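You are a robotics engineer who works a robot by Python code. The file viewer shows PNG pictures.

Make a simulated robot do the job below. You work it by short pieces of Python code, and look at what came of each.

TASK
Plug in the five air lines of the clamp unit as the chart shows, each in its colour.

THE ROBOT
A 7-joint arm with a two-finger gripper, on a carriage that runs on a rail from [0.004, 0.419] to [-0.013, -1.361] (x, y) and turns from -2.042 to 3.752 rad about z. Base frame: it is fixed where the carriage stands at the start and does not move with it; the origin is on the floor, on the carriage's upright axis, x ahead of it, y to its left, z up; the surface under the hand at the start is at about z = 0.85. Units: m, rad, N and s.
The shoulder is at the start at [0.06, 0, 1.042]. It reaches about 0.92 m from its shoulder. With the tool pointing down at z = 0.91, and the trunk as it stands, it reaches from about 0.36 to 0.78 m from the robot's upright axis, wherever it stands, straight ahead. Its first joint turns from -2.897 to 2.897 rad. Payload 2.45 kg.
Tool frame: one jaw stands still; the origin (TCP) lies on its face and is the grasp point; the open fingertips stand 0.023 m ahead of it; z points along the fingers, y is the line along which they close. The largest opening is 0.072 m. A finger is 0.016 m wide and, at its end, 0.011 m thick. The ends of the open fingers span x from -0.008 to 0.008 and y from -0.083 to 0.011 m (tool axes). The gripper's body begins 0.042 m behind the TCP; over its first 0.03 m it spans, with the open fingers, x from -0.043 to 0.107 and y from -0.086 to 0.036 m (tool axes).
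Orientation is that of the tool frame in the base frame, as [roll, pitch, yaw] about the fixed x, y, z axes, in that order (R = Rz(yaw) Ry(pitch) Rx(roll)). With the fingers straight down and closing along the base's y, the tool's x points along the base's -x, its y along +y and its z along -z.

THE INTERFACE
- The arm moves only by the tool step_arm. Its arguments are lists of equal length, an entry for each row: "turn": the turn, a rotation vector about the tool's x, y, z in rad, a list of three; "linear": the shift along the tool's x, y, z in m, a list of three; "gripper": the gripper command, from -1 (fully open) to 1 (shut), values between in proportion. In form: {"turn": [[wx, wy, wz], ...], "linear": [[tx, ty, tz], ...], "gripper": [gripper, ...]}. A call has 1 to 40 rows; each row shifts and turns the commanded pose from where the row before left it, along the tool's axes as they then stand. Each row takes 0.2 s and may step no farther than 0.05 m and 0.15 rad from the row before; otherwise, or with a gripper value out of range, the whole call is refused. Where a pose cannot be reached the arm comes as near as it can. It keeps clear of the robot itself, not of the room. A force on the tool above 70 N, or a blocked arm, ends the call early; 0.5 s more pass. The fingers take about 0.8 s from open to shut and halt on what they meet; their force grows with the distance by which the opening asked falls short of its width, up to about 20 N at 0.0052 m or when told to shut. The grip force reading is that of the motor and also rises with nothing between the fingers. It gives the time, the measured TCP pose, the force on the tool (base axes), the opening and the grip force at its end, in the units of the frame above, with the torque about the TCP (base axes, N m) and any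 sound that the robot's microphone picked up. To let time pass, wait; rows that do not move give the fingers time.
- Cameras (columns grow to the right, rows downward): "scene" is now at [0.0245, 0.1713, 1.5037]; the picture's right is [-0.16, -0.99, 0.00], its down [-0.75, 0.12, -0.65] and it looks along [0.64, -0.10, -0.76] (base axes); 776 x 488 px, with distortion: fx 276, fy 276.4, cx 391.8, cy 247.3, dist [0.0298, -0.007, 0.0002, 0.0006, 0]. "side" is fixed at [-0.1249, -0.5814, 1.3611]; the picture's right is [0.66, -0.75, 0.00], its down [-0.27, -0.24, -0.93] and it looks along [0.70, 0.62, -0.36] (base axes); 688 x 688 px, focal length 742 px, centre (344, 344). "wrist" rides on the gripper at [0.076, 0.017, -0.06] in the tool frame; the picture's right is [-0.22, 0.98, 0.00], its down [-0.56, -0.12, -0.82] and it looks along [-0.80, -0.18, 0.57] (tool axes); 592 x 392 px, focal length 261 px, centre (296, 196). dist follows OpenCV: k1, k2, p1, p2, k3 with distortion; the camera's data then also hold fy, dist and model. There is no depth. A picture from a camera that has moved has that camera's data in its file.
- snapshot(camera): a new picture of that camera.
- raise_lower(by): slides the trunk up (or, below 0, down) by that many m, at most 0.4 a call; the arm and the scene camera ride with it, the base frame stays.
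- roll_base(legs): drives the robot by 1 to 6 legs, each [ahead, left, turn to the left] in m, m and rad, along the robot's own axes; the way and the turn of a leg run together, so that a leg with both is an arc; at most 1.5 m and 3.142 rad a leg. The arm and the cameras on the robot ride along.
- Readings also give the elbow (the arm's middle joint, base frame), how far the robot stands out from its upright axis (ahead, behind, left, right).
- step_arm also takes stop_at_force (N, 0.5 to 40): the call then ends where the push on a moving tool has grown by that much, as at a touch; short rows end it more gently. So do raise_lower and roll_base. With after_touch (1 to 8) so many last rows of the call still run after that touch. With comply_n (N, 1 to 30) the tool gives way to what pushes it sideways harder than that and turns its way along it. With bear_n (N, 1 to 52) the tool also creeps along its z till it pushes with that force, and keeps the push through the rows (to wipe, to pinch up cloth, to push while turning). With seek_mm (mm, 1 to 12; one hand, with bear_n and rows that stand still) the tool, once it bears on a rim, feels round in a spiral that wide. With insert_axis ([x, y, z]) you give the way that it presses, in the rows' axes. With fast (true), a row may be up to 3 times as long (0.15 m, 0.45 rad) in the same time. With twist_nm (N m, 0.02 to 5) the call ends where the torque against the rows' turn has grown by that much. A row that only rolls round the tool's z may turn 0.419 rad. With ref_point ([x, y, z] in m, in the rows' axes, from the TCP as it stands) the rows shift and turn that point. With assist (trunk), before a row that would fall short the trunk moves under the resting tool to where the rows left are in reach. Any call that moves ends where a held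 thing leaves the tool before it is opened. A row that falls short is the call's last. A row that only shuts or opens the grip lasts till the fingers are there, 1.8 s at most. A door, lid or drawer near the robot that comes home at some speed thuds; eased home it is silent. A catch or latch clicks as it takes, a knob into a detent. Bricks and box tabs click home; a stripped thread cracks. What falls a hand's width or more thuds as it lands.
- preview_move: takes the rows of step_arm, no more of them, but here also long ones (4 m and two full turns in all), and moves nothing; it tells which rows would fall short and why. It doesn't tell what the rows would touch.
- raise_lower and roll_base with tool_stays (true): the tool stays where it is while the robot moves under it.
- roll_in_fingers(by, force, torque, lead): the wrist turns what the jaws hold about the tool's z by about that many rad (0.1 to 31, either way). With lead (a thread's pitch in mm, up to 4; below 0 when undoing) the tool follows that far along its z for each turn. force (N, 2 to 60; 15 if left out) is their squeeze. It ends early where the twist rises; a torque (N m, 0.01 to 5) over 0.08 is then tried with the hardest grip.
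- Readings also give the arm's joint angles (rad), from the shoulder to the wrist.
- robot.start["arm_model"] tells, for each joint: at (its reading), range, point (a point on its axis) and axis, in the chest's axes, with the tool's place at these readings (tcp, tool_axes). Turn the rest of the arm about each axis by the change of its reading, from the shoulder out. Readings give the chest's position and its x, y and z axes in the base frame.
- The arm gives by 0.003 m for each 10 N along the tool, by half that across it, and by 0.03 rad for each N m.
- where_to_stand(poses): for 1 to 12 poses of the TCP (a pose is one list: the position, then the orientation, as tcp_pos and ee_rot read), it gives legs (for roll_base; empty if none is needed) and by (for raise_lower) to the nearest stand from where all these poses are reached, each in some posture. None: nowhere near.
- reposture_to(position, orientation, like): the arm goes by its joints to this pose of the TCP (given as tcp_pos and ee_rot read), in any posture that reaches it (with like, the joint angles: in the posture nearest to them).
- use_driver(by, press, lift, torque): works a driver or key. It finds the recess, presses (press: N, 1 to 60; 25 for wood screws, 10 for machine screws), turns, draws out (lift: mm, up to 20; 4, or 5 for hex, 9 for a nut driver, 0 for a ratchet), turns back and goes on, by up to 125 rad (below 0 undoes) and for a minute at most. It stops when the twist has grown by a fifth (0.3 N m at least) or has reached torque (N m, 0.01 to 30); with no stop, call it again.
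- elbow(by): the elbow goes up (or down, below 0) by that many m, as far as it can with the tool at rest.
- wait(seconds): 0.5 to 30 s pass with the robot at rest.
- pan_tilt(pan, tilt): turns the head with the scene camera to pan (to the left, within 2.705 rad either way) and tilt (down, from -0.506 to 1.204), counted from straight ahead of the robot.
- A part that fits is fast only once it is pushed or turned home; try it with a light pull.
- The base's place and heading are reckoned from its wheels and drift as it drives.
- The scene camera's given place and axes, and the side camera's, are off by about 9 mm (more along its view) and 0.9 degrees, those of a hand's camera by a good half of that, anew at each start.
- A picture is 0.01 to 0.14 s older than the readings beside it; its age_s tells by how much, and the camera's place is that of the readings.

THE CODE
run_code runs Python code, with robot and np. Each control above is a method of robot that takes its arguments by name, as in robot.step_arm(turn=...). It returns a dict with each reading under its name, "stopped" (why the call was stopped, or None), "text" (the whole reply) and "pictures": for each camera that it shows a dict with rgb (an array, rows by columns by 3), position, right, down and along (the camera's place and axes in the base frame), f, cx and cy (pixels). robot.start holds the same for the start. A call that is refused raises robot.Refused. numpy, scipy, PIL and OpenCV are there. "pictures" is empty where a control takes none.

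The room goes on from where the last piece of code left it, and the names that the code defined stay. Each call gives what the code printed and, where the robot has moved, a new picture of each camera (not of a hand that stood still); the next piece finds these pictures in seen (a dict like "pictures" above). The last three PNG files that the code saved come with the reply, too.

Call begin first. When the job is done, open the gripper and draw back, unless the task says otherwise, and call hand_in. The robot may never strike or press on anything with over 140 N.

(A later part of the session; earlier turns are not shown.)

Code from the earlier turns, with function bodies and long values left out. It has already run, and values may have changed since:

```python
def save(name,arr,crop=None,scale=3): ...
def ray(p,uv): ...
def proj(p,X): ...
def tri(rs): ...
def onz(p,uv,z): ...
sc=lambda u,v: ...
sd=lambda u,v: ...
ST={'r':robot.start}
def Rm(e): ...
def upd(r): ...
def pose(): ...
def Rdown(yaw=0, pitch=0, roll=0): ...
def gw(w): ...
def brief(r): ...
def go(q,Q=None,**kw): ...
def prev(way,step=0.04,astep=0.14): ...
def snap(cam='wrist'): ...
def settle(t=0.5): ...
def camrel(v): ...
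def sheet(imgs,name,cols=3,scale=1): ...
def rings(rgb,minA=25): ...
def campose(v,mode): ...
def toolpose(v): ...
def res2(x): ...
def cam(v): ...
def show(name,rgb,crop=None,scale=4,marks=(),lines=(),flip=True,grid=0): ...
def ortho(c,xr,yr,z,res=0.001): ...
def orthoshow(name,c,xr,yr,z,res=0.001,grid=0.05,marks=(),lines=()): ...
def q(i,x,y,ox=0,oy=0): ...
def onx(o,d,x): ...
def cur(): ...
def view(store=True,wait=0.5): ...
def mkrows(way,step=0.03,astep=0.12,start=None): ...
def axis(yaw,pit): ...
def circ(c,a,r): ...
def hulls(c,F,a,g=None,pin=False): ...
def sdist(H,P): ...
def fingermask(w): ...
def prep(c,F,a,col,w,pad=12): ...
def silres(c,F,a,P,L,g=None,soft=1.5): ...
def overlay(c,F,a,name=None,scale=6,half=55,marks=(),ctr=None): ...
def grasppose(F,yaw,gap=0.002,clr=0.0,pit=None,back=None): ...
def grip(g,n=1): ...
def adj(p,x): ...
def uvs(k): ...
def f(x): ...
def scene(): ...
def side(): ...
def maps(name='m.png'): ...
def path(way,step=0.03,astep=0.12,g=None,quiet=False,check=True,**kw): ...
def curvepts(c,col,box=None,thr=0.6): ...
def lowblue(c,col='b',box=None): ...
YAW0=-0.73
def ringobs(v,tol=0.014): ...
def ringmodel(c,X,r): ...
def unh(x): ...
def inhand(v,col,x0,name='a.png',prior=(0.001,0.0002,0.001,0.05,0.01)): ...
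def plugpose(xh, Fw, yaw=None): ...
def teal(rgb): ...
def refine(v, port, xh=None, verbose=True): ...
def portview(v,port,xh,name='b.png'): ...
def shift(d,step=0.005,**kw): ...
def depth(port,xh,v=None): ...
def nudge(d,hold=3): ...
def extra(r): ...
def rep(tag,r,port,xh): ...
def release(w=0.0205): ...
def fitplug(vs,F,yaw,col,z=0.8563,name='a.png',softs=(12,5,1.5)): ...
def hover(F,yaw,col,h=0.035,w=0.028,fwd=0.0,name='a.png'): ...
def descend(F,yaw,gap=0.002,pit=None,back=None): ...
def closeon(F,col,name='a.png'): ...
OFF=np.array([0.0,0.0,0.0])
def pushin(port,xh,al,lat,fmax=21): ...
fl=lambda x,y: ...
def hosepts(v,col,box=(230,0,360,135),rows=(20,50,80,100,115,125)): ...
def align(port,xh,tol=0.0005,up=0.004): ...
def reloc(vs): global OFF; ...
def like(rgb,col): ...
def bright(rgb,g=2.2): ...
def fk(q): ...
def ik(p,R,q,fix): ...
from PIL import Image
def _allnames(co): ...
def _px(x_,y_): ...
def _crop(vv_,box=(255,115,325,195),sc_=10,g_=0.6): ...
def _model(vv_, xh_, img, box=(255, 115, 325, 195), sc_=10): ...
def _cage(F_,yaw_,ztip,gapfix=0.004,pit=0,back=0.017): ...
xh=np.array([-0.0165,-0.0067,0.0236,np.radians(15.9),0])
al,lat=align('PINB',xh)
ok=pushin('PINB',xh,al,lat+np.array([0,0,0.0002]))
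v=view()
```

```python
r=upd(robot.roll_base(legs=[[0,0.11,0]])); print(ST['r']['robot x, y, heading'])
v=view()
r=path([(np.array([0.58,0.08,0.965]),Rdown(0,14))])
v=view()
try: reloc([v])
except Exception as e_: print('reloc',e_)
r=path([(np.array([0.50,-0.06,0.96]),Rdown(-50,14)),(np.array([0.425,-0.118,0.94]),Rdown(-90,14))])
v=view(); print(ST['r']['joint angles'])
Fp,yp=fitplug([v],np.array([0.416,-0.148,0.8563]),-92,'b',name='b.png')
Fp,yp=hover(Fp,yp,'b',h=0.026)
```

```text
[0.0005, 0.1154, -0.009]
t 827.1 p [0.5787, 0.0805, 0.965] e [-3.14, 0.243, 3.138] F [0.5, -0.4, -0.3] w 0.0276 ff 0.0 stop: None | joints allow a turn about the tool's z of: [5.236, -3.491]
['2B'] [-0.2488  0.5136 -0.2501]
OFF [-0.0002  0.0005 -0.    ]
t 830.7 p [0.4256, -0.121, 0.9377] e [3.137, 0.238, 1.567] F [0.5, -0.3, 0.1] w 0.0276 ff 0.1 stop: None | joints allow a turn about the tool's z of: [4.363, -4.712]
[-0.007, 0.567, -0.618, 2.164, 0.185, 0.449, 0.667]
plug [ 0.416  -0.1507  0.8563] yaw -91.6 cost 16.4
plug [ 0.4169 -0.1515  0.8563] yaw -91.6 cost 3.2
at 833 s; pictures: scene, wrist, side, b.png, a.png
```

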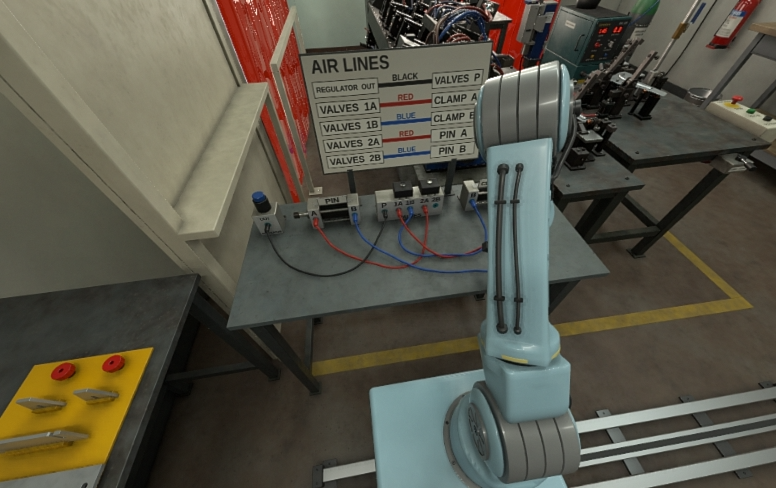

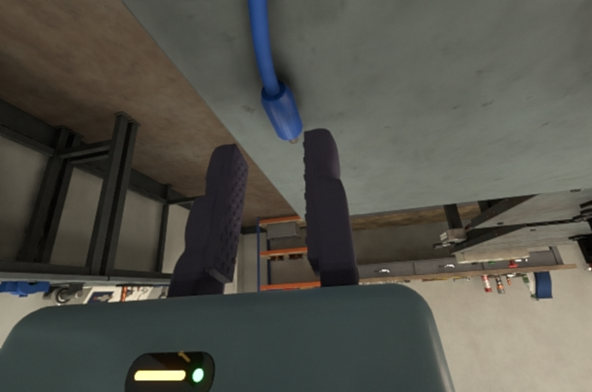

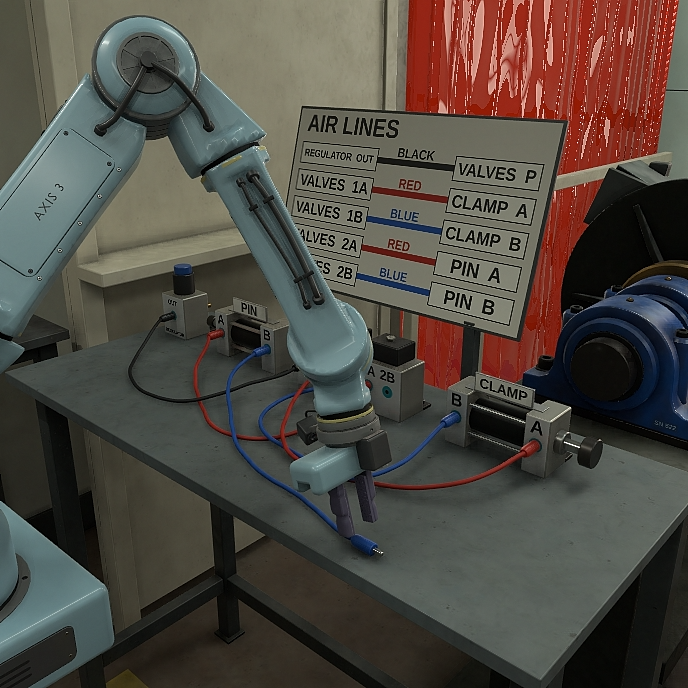

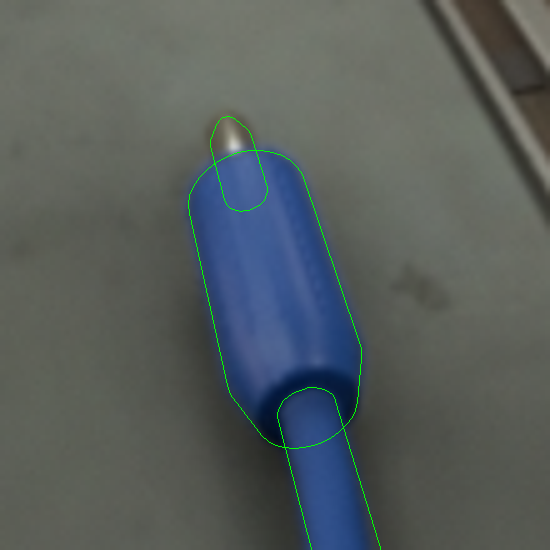

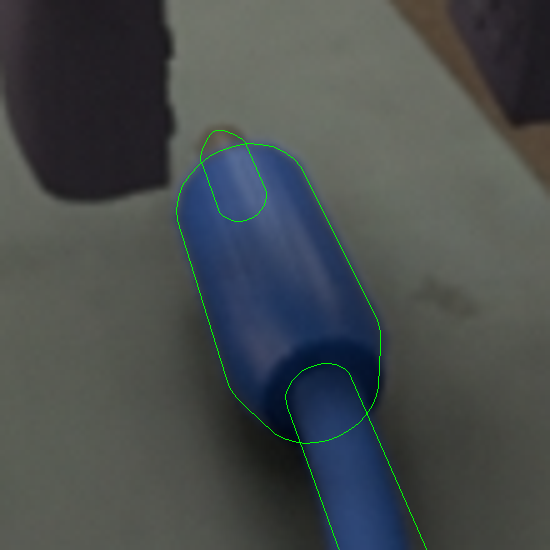

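```python
if descend(Fp,yp):
    xe,xf,vg=closeon(Fp,'b')
    print(xe,xf)
```

```text
before touch [ 0.184  -0.1428  2.8991]
t 837.4 p [0.4266, -0.1297, 0.8745] e [-3.142, 0.277, 1.541] F [0.1, 0.4, 0.7] w 0.0276 ff 0.0 stop: stopped in row 6: the force on the tool changed by as much as was asked; the commanded pose now lies on the row's line, as far along as the tool got | joints allow a turn about the tool's z of: [3.491, -5.061] ; stopped in row 6: the force on the tool changed by as much as was asked; the commanded pose now lies on the row's line, as far along as the tool got
at touch [-0.8274 -1.0846 -0.0711]
t 838.7 p [0.4265, -0.1297, 0.8745] e [-3.142, 0.277, 1.541] F [-0.2, 0.3, 0.8] w 0.0138 ff 20.1 stop: None | mean force: [-0.1, 0.09, -0.01] ; joints allow a turn about the tool's z of: [3.491, -5.061]
expected in hand [-0.017  -0.0068  0.0237] 15.86981637090574
in hand F [-0.0175 -0.0066  0.0235] pitch 15.9 yaw -0.0 cost 26.3
[-0.017  -0.0068  0.0237  0.277   0.    ] [-0.0175 -0.0066  0.0235  0.2772 -0.0002]
at 839 s; pictures: scene, wrist, side, a.png
```

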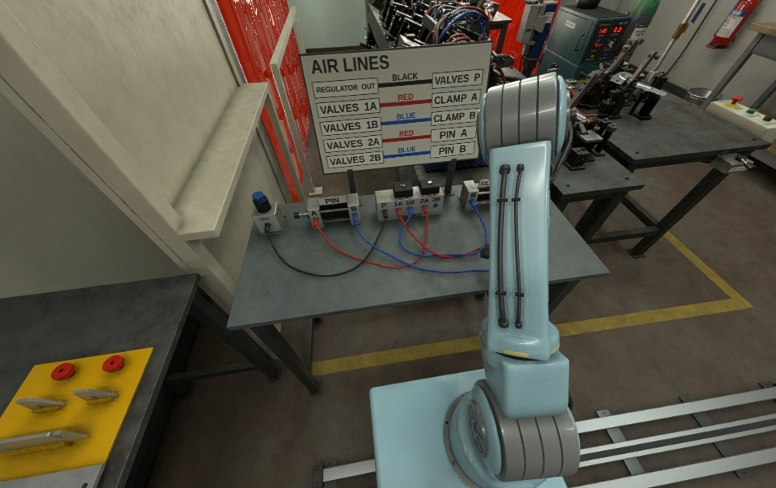

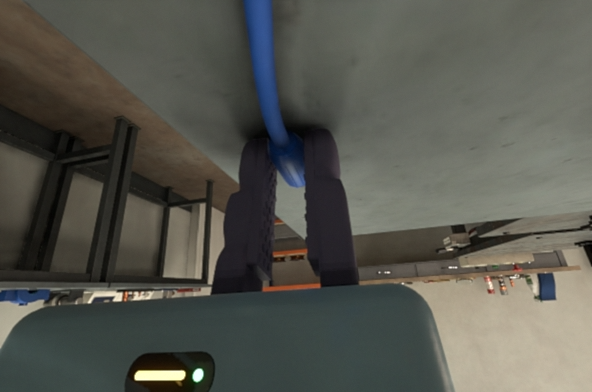

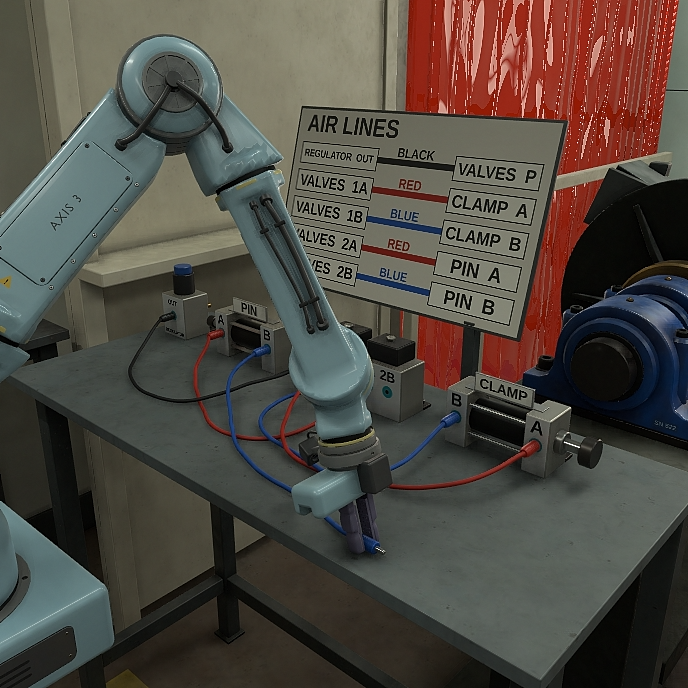

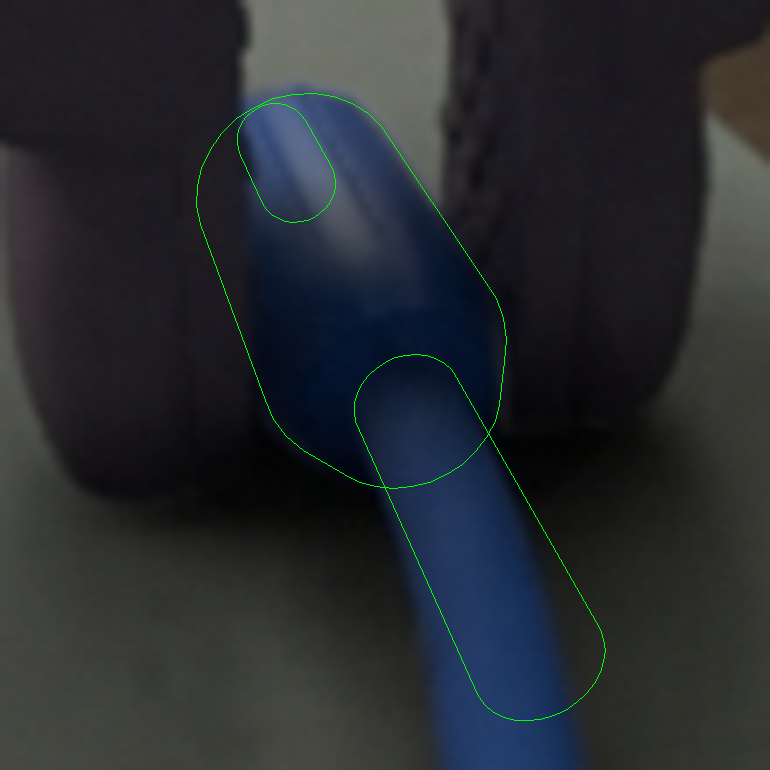

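```python
xh=np.array([-0.0176,-0.0067,0.0235,np.radians(15.9),0])
v=view(); _p,_R=cur()
r=path([(_p+[0.008,0.004,0.035],_R),(np.array([0.48,-0.115,0.945]),Rdown(-68,16)),(np.array([0.54,-0.075,0.95]),Rdown(-42,16)),(np.array([0.585,-0.02,0.945]),Rdown(-18,16)),(np.array([0.612,0.018,0.93]),Rdown(YAW0,16))],step=0.012,astep=0.07)
v=view()
try: reloc([v])
except Exception as e_: print('reloc',e_)
_x=inhand(v,'b',xh,name='c.png')
maps()
```

```text
t 845.8 p [0.6128, 0.0176, 0.9311] e [-3.139, 0.28, 3.126] F [-0.5, 0.3, 0.9] w 0.0138 ff 19.3 stop: None | joints allow a turn about the tool's z of: [4.538, -3.491]
['2B'] [ 1.4215  0.0368 -0.1173]
OFF [ 0.0014  0.     -0.    ]
in hand F [-0.0172 -0.0067  0.0233] pitch 15.9 yaw 0.0 cost 23.6
at 846 s; pictures: scene, wrist, side, c.png, m.png
```

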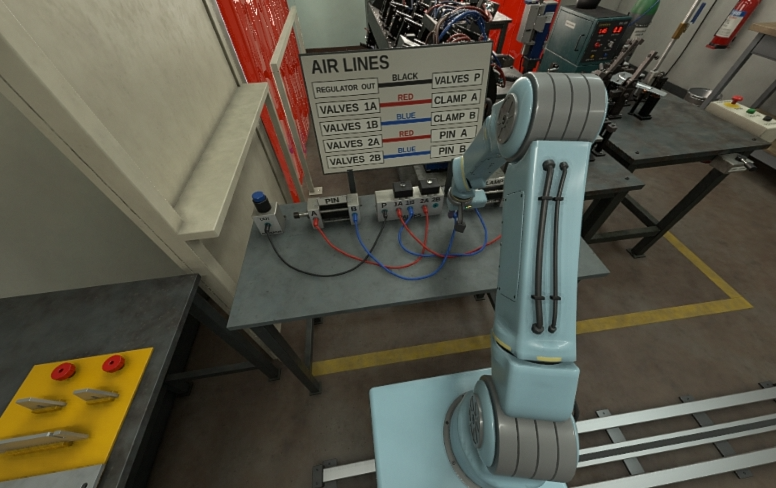

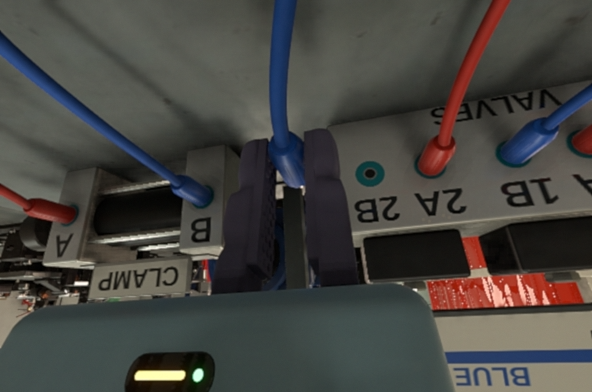

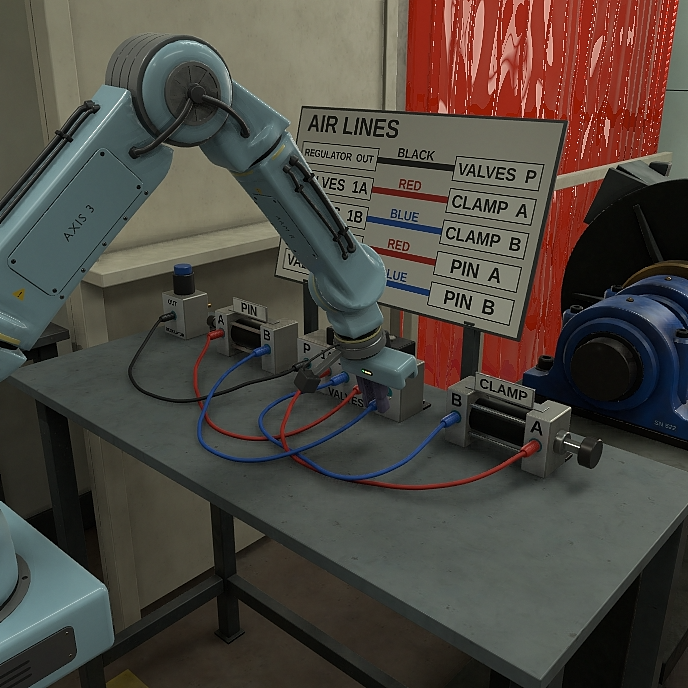

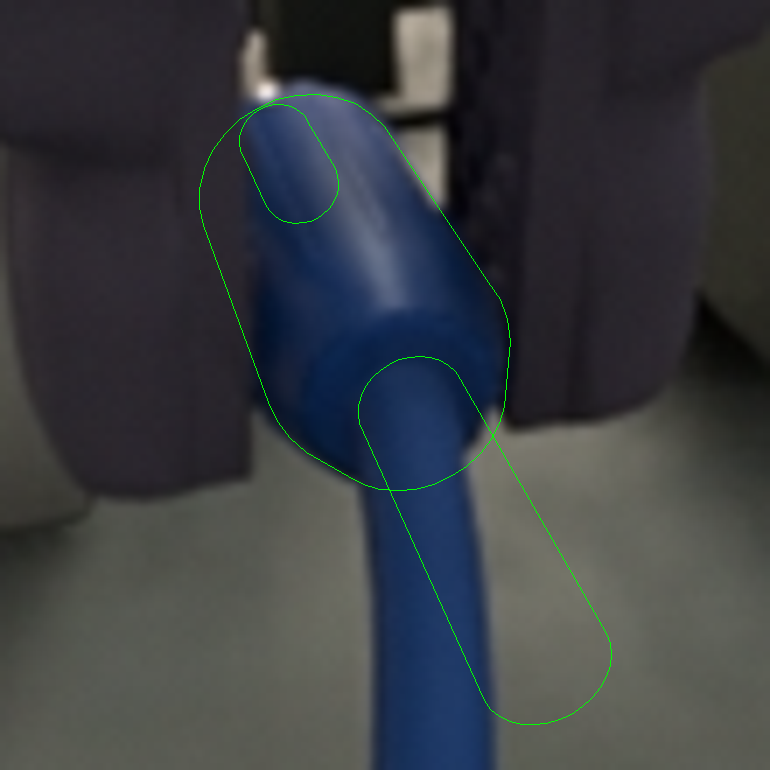

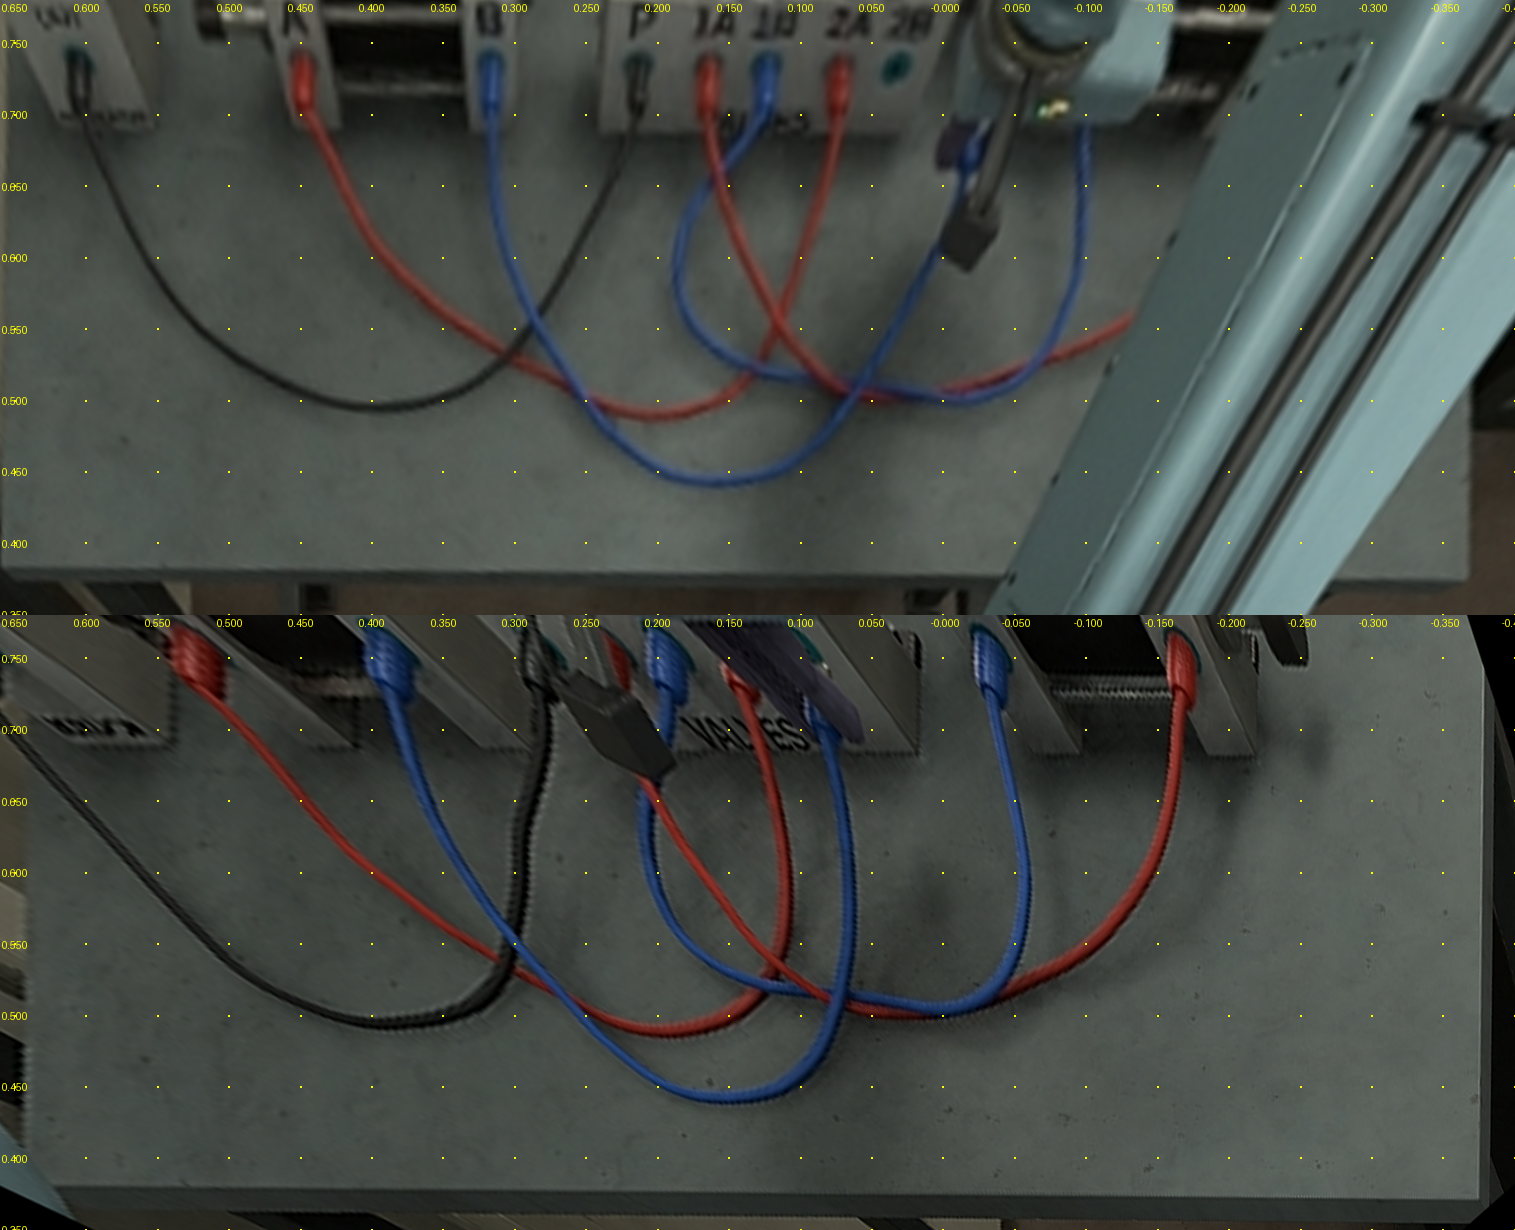

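```python
xh=np.array([-0.0179,-0.0067,0.0235,np.radians(16),0])
al,lat=align('2B',xh)
print(al,lat)
```

```text
pose correction [ 0.0001 -0.0003  0.0005  0.0002  0.      0.0003] rings []
tip - port: along -0.0116 lateral [0.0012 0.0008] axis [ 1.     -0.0077  0.    ]
pose correction [-0.0001  0.0001  0.0009 -0.      0.0005  0.    ] rings []
tip - port: along -0.0072 lateral [-0.0004 -0.0004] axis [ 1.     -0.0071 -0.0009]
pose correction [ 0.0002  0.0001  0.0008  0.0001 -0.      0.    ] rings []
tip - port: along -0.0070 lateral [-0.0004 -0.0004] axis [ 1.     -0.007  -0.0004]
pose correction [ 0.     -0.0009  0.0005 -0.     -0.     -0.    ] rings []
tip - port: along -0.0064 lateral [0.0004 0.0004] axis [ 1.     -0.0071  0.0002]
pose correction [ 0.0004 -0.0009  0.0004 -0.0001  0.0001 -0.    ] rings []
tip - port: along -0.0061 lateral [0.0004 0.0002] axis [ 1.     -0.0071  0.    ]
-0.006071432806149532 [0.     0.0004 0.0002]
at 853 s; pictures: scene, wrist, side, a.png, b.png
```

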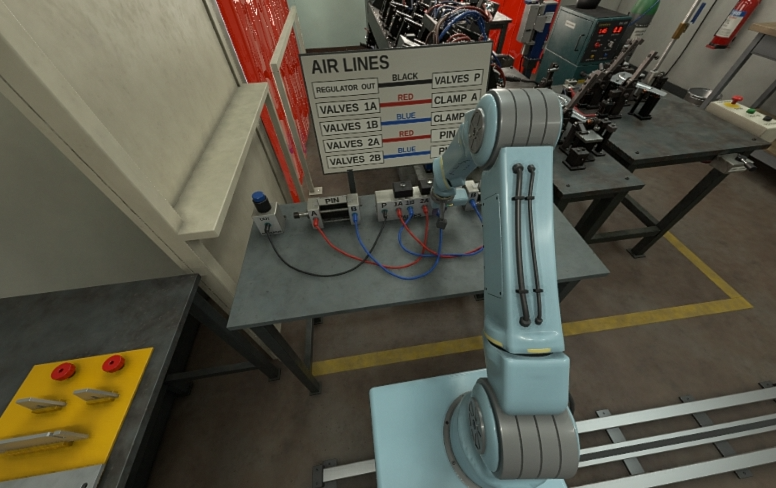

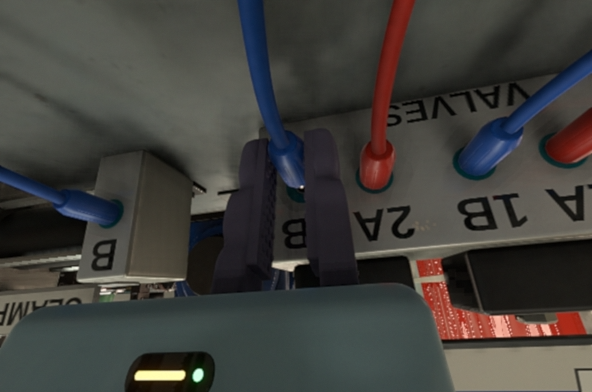

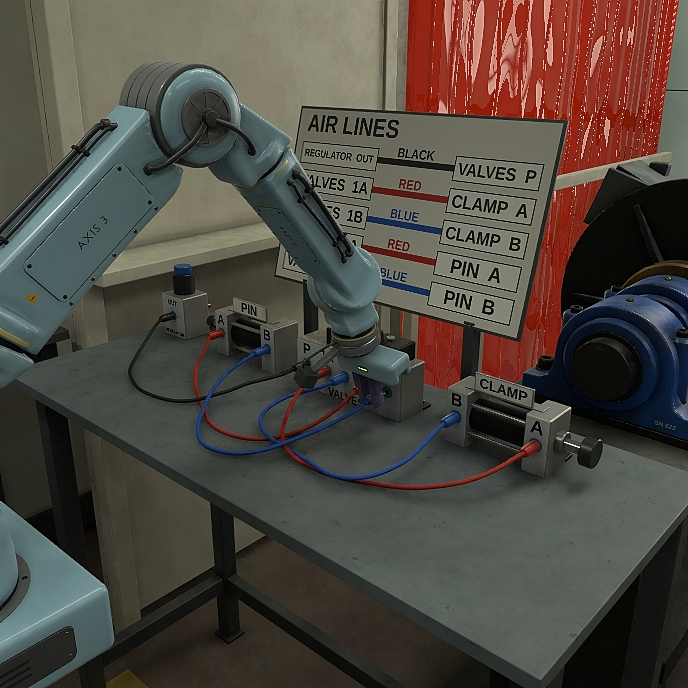

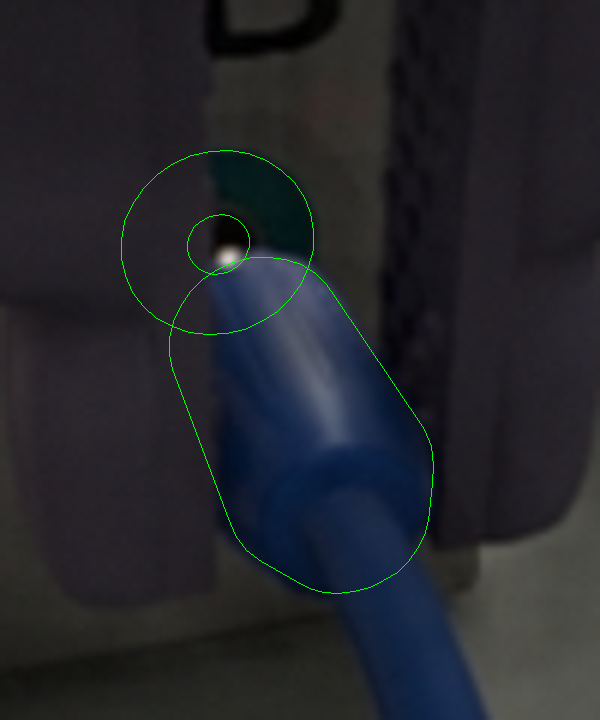

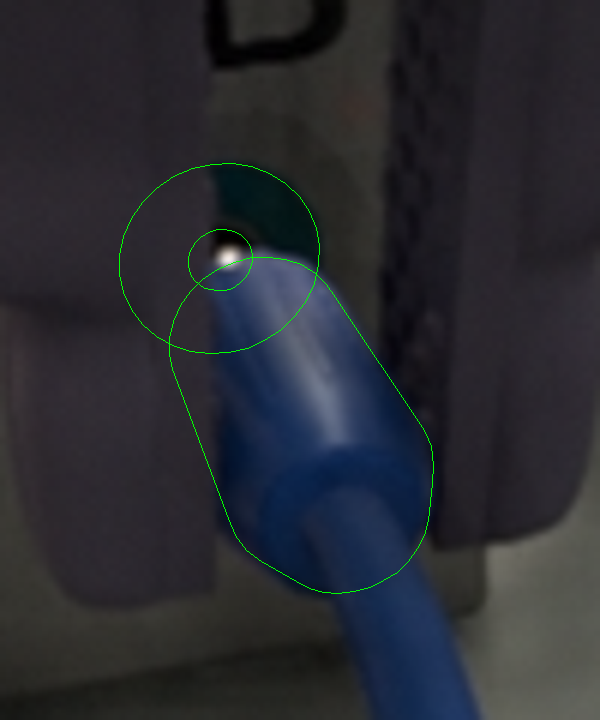

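```python
ok=pushin('2B',xh,al,lat)
print(ok)
```

```text
in [-14.6   0.1  -0.3] [0.26 0.18 0.08] 0.0138 {} 
in [-11.3   2.   -0.5] [ 0.09  0.6  -0.28] 0.0138 {} 
in [-11.6   0.4  -0.6] [-1.67  1.02 -0.54] 0.0138 {} 
in [-11.1   0.4  -0.6] [-1.83  0.81 -0.48] 0.0138 {} 
in [-9.8  0.6 -0.1] [-2.59  0.99 -0.46] 0.0138 {} 
in [-9.6  0.7 -0.8] [-3.61  1.05 -0.01] 0.0138 {} 
in [-8.6 -0.1  0.7] [-4.49  1.22  0.03] 0.0138 {} 
in [-7.9 -0.8 -0.5] [-3.43  1.11  0.18] 0.0138 {} 
in [-7.7 -0.7 -0.5] [-5.1   1.14  0.26] 0.0138 {} 
in [-6.7 -0.3 -1.2] [-6.72  1.32  0.75] 0.0138 {} 
in [-6.3 -0.3 -1.2] [-8.45  1.32  0.35] 0.0138 {} 
in [-6.2 -0.3 -1.1] [-9.99  2.08  0.61] 0.0138 {} 
in [-6.  -0.3 -1. ] [-11.32   1.75   0.82] 0.0138 {} 
in [-5.2 -0.  -1.4] [-12.66   1.98   1.76] 0.0138 {} 
in [-3.2  0.9 -0. ] [-10.46   1.11   0.71] 0.0138 {} 
in [-2.7  1.  -0.2] [-9.59  1.78  2.64] 0.0138 {'heard': 'snap'} 
in [-2.2 -0.  -0.4] [-10.55   0.69   3.06] 0.0138 {} 
in [-2.3  0.1 -0.5] [-14.78   0.46   3.14] 0.0138 {} 
in [-2.1  0.1 -0.4] [-17.16   1.47   2.95] 0.0138 {} 
back [-2.1  0.1 -0.5] [-11.4    0.23   2.57] 0.0138 {} 
back [-2.1  0.1 -0.5] [-5.43  1.11  2.22] 0.0138 {} 
back [-2.1  0.1 -0.5] [-5.5   0.86  2.86] 0.0138 {} 
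back [-2.2  0.1 -0.5] [-3.23  1.18  2.51] 0.0138 {} 
back [-2.2  0.  -0.5] [2.75 1.98 2.09] 0.0138 {} 
back [-2.2  0.  -0.6] [5.6  1.24 1.41] 0.0138 {} 
moved under pull 9.223653600517936e-05
relax [-2.2  0.  -0.6] [0.04 0.64 2.63] 0.0138 {} 
True
at 873 s; pictures: scene, wrist, side
```

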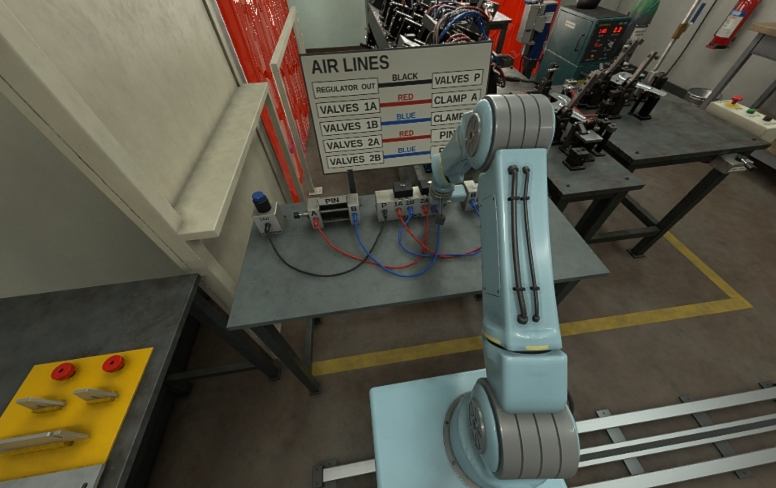

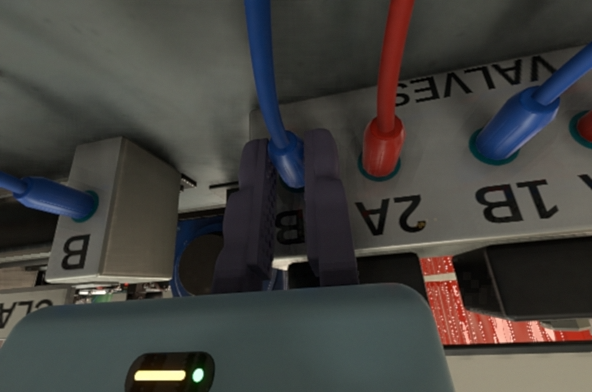

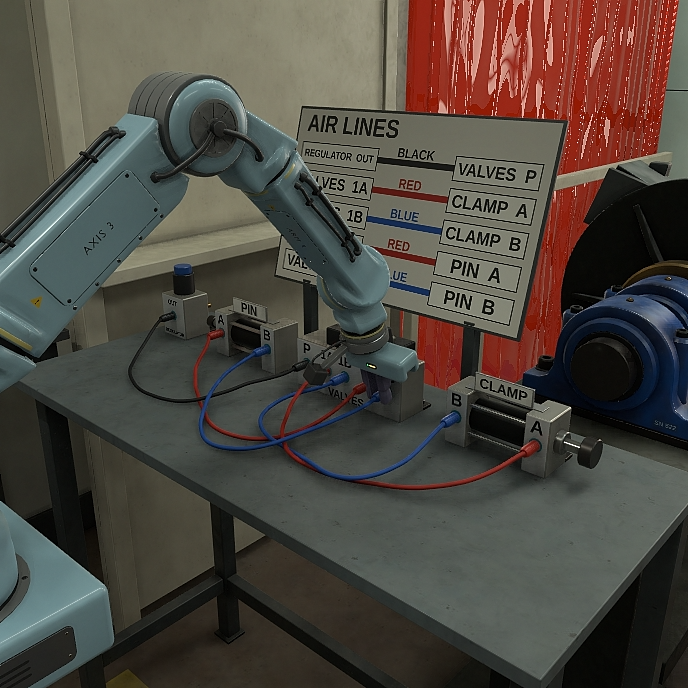

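```python
release()
FIN=[]
v=view()
r=path([(np.array([0.625,-0.085,0.975]),Rdown(0,14))],quiet=True)
v=view(); FIN.append(v)
r=path([(np.array([0.625,0.10,0.985]),Rdown(0,10))],quiet=True)
v=view(); FIN.append(v)
r=upd(robot.roll_base(legs=[[0,0.18,0]])); v=view()
r=path([(np.array([0.625,0.37,0.975]),Rdown(0,14))],quiet=True)
v=view(); FIN.append(v)
r=path([(np.array([0.615,0.50,0.975]),Rdown(0,14))],quiet=True)
v=view(); FIN.append(v)
def _c(vv_): return Image.fromarray(np.clip(255*(vv_['pic']['rgb']/255.)**0.75,0,255).astype(np.uint8)).crop((0,20,592,230)).resize((1184,420),Image.BICUBIC).rotate(180)
for _j,_nm in ((0,'f1.png'),(2,'f2.png')):
    _s=Image.new('RGB',(1184,840)); _s.paste(_c(FIN[_j]),(0,0)); _s.paste(_c(FIN[_j+1]),(0,420)); _s.save(_nm)
```

```text
t 873.6 p [0.6672, 0.0555, 0.9095] e [3.137, 0.282, 3.133] F [0.6, 1.5, 0.3] w 0.0204 ff 0.0 stop: None | mean force: [-0.09, 1.36, 1.09] ; joints allow a turn about the tool's z of: [4.363, -3.491]
t 876.3 p [0.644, 0.0592, 0.9601] e [3.137, 0.282, 3.131] F [0.0, -0.9, 0.1] w 0.0204 ff 0.1 stop: None | joints allow a turn about the tool's z of: [4.538, -3.491]
at 887 s; pictures: scene, wrist, side, f1.png, f2.png
```

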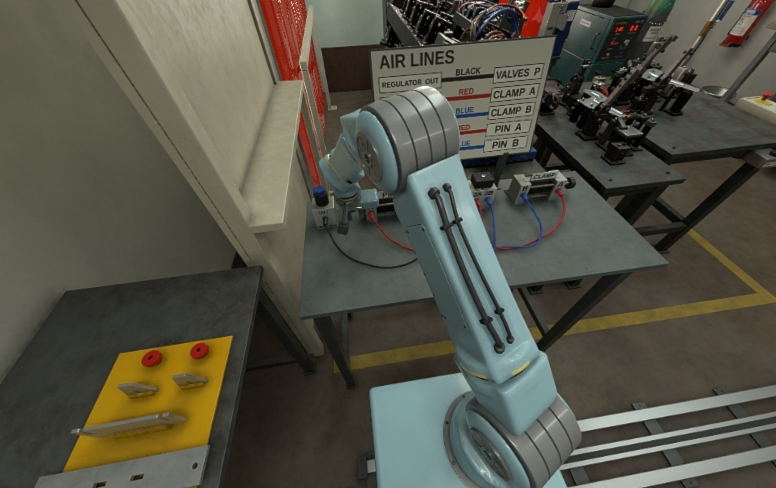

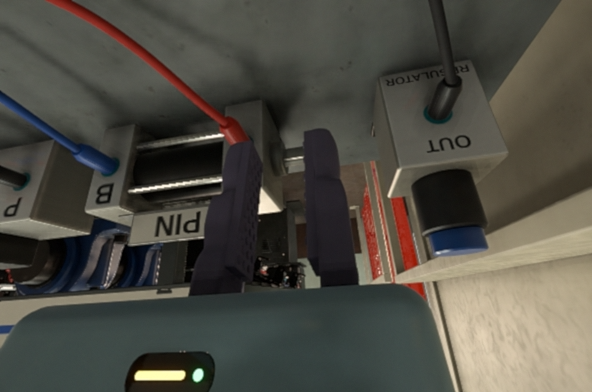

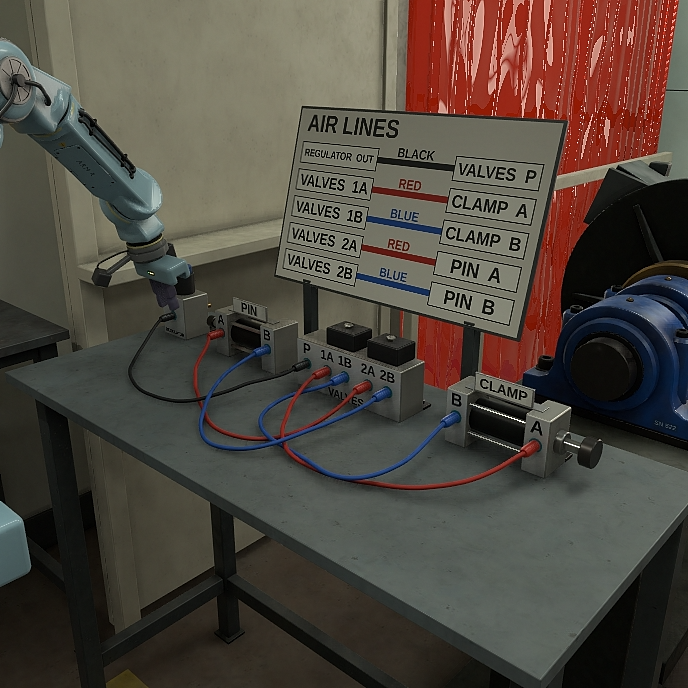

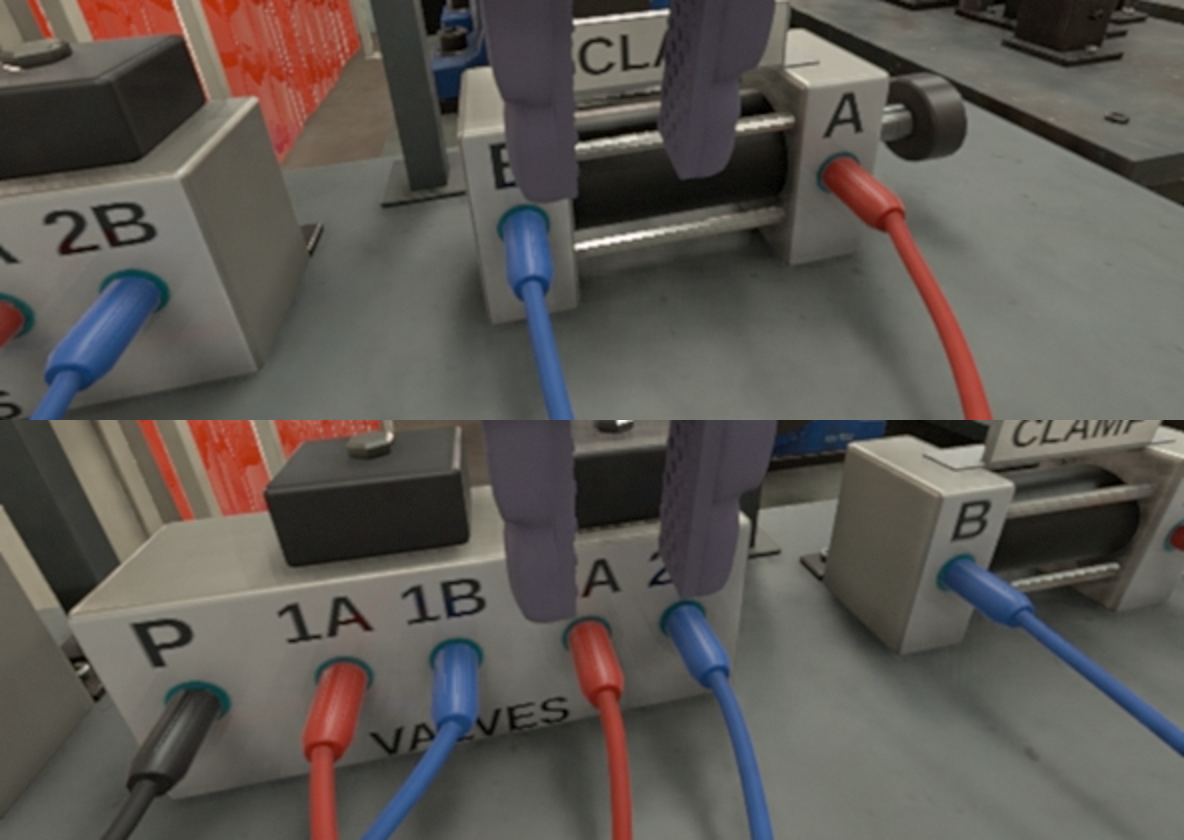

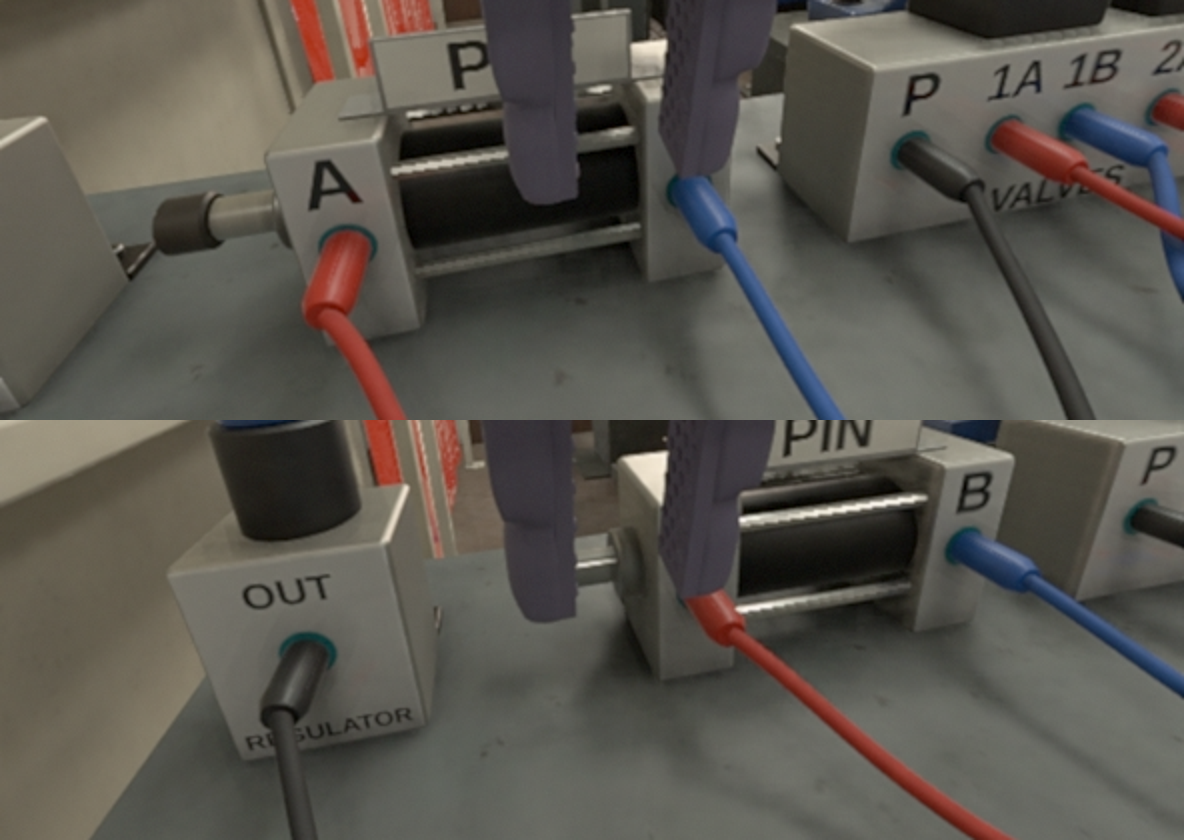

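```python
r=path([(np.array([0.57,0.49,1.01]),Rdown(0,12)),(np.array([0.52,0.48,1.05]),Rdown(0,10))])
grip(-1)
r=upd(robot.wait(seconds=3)); print(ST['r']['width'],ST['r']['tcp_pos'],ST['r'].get('mean force'))
_sd=robot.snapshot(camera='side')['pictures']['side']['rgb']
Image.fromarray(_sd).crop((100,250,620,520)).resize((1300,675),Image.LANCZOS).save('f3.png')
```

```text
t 888.5 p [0.5218, 0.4804, 1.0491] e [-3.139, 0.177, -3.14] F [-0.1, -0.2, -0.5] w 0.0204 ff 0.0 stop: None | joints allow a turn about the tool's z of: [4.887, -3.665]
t 889.2 p [0.5214, 0.4806, 1.0491] e [-3.139, 0.177, -3.14] F [0.4, 0.6, 0.0] w 0.0717 ff 0.1 stop: None | mean force: [0.02, -0.15, 0.15] ; joints allow a turn about the tool's z of: [4.887, -3.665]
0.0717 [0.5215, 0.4806, 1.0491] [0.02, -0.06, 0.13]
at 892 s; pictures: scene, wrist, side, f3.png
```

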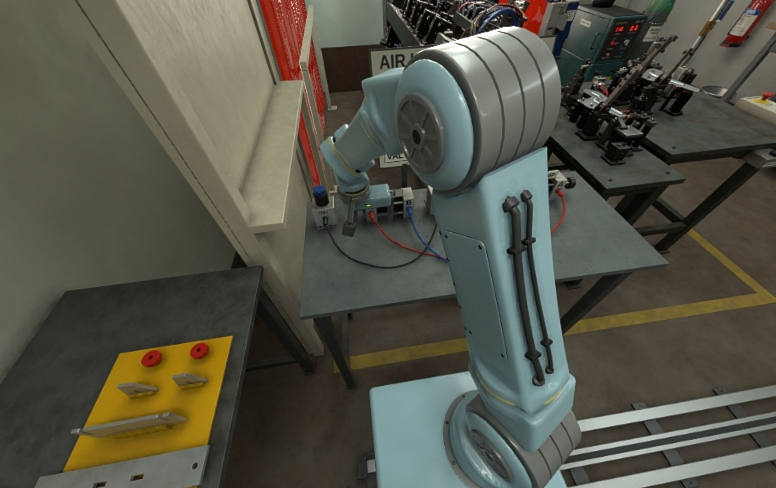

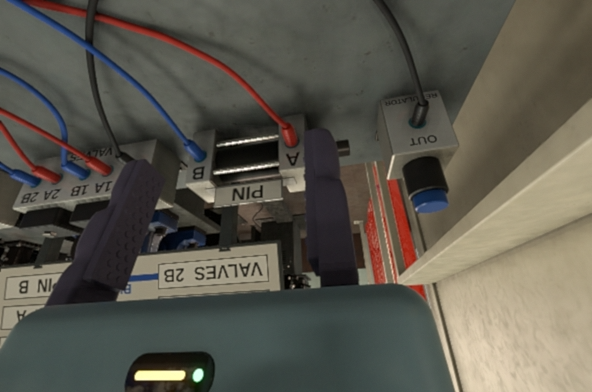

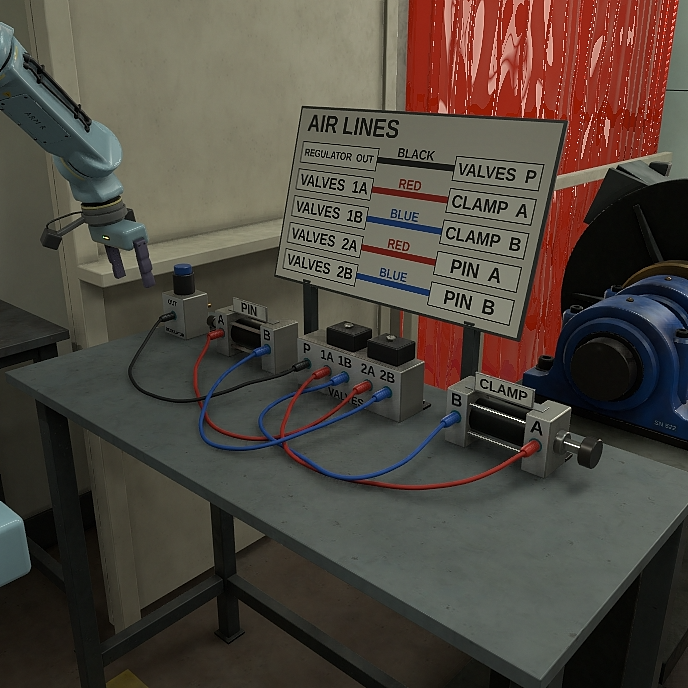

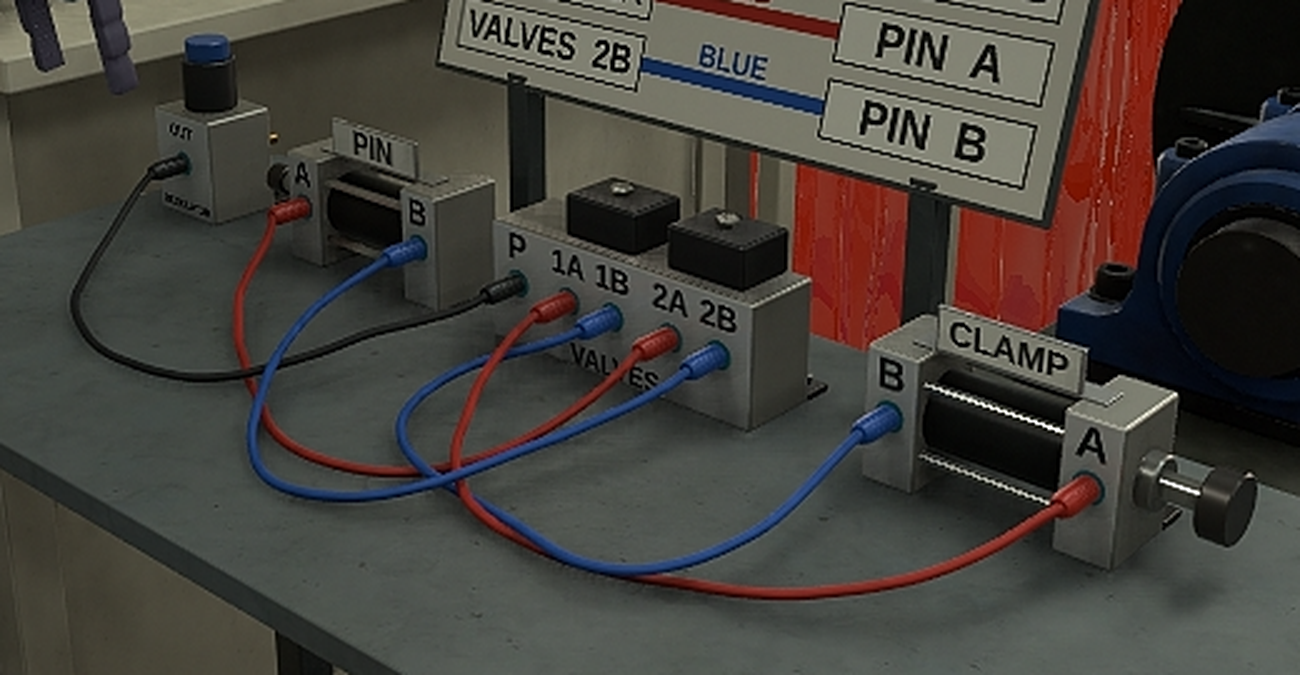

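Request:
hand_in()

```text
Handed in.
```

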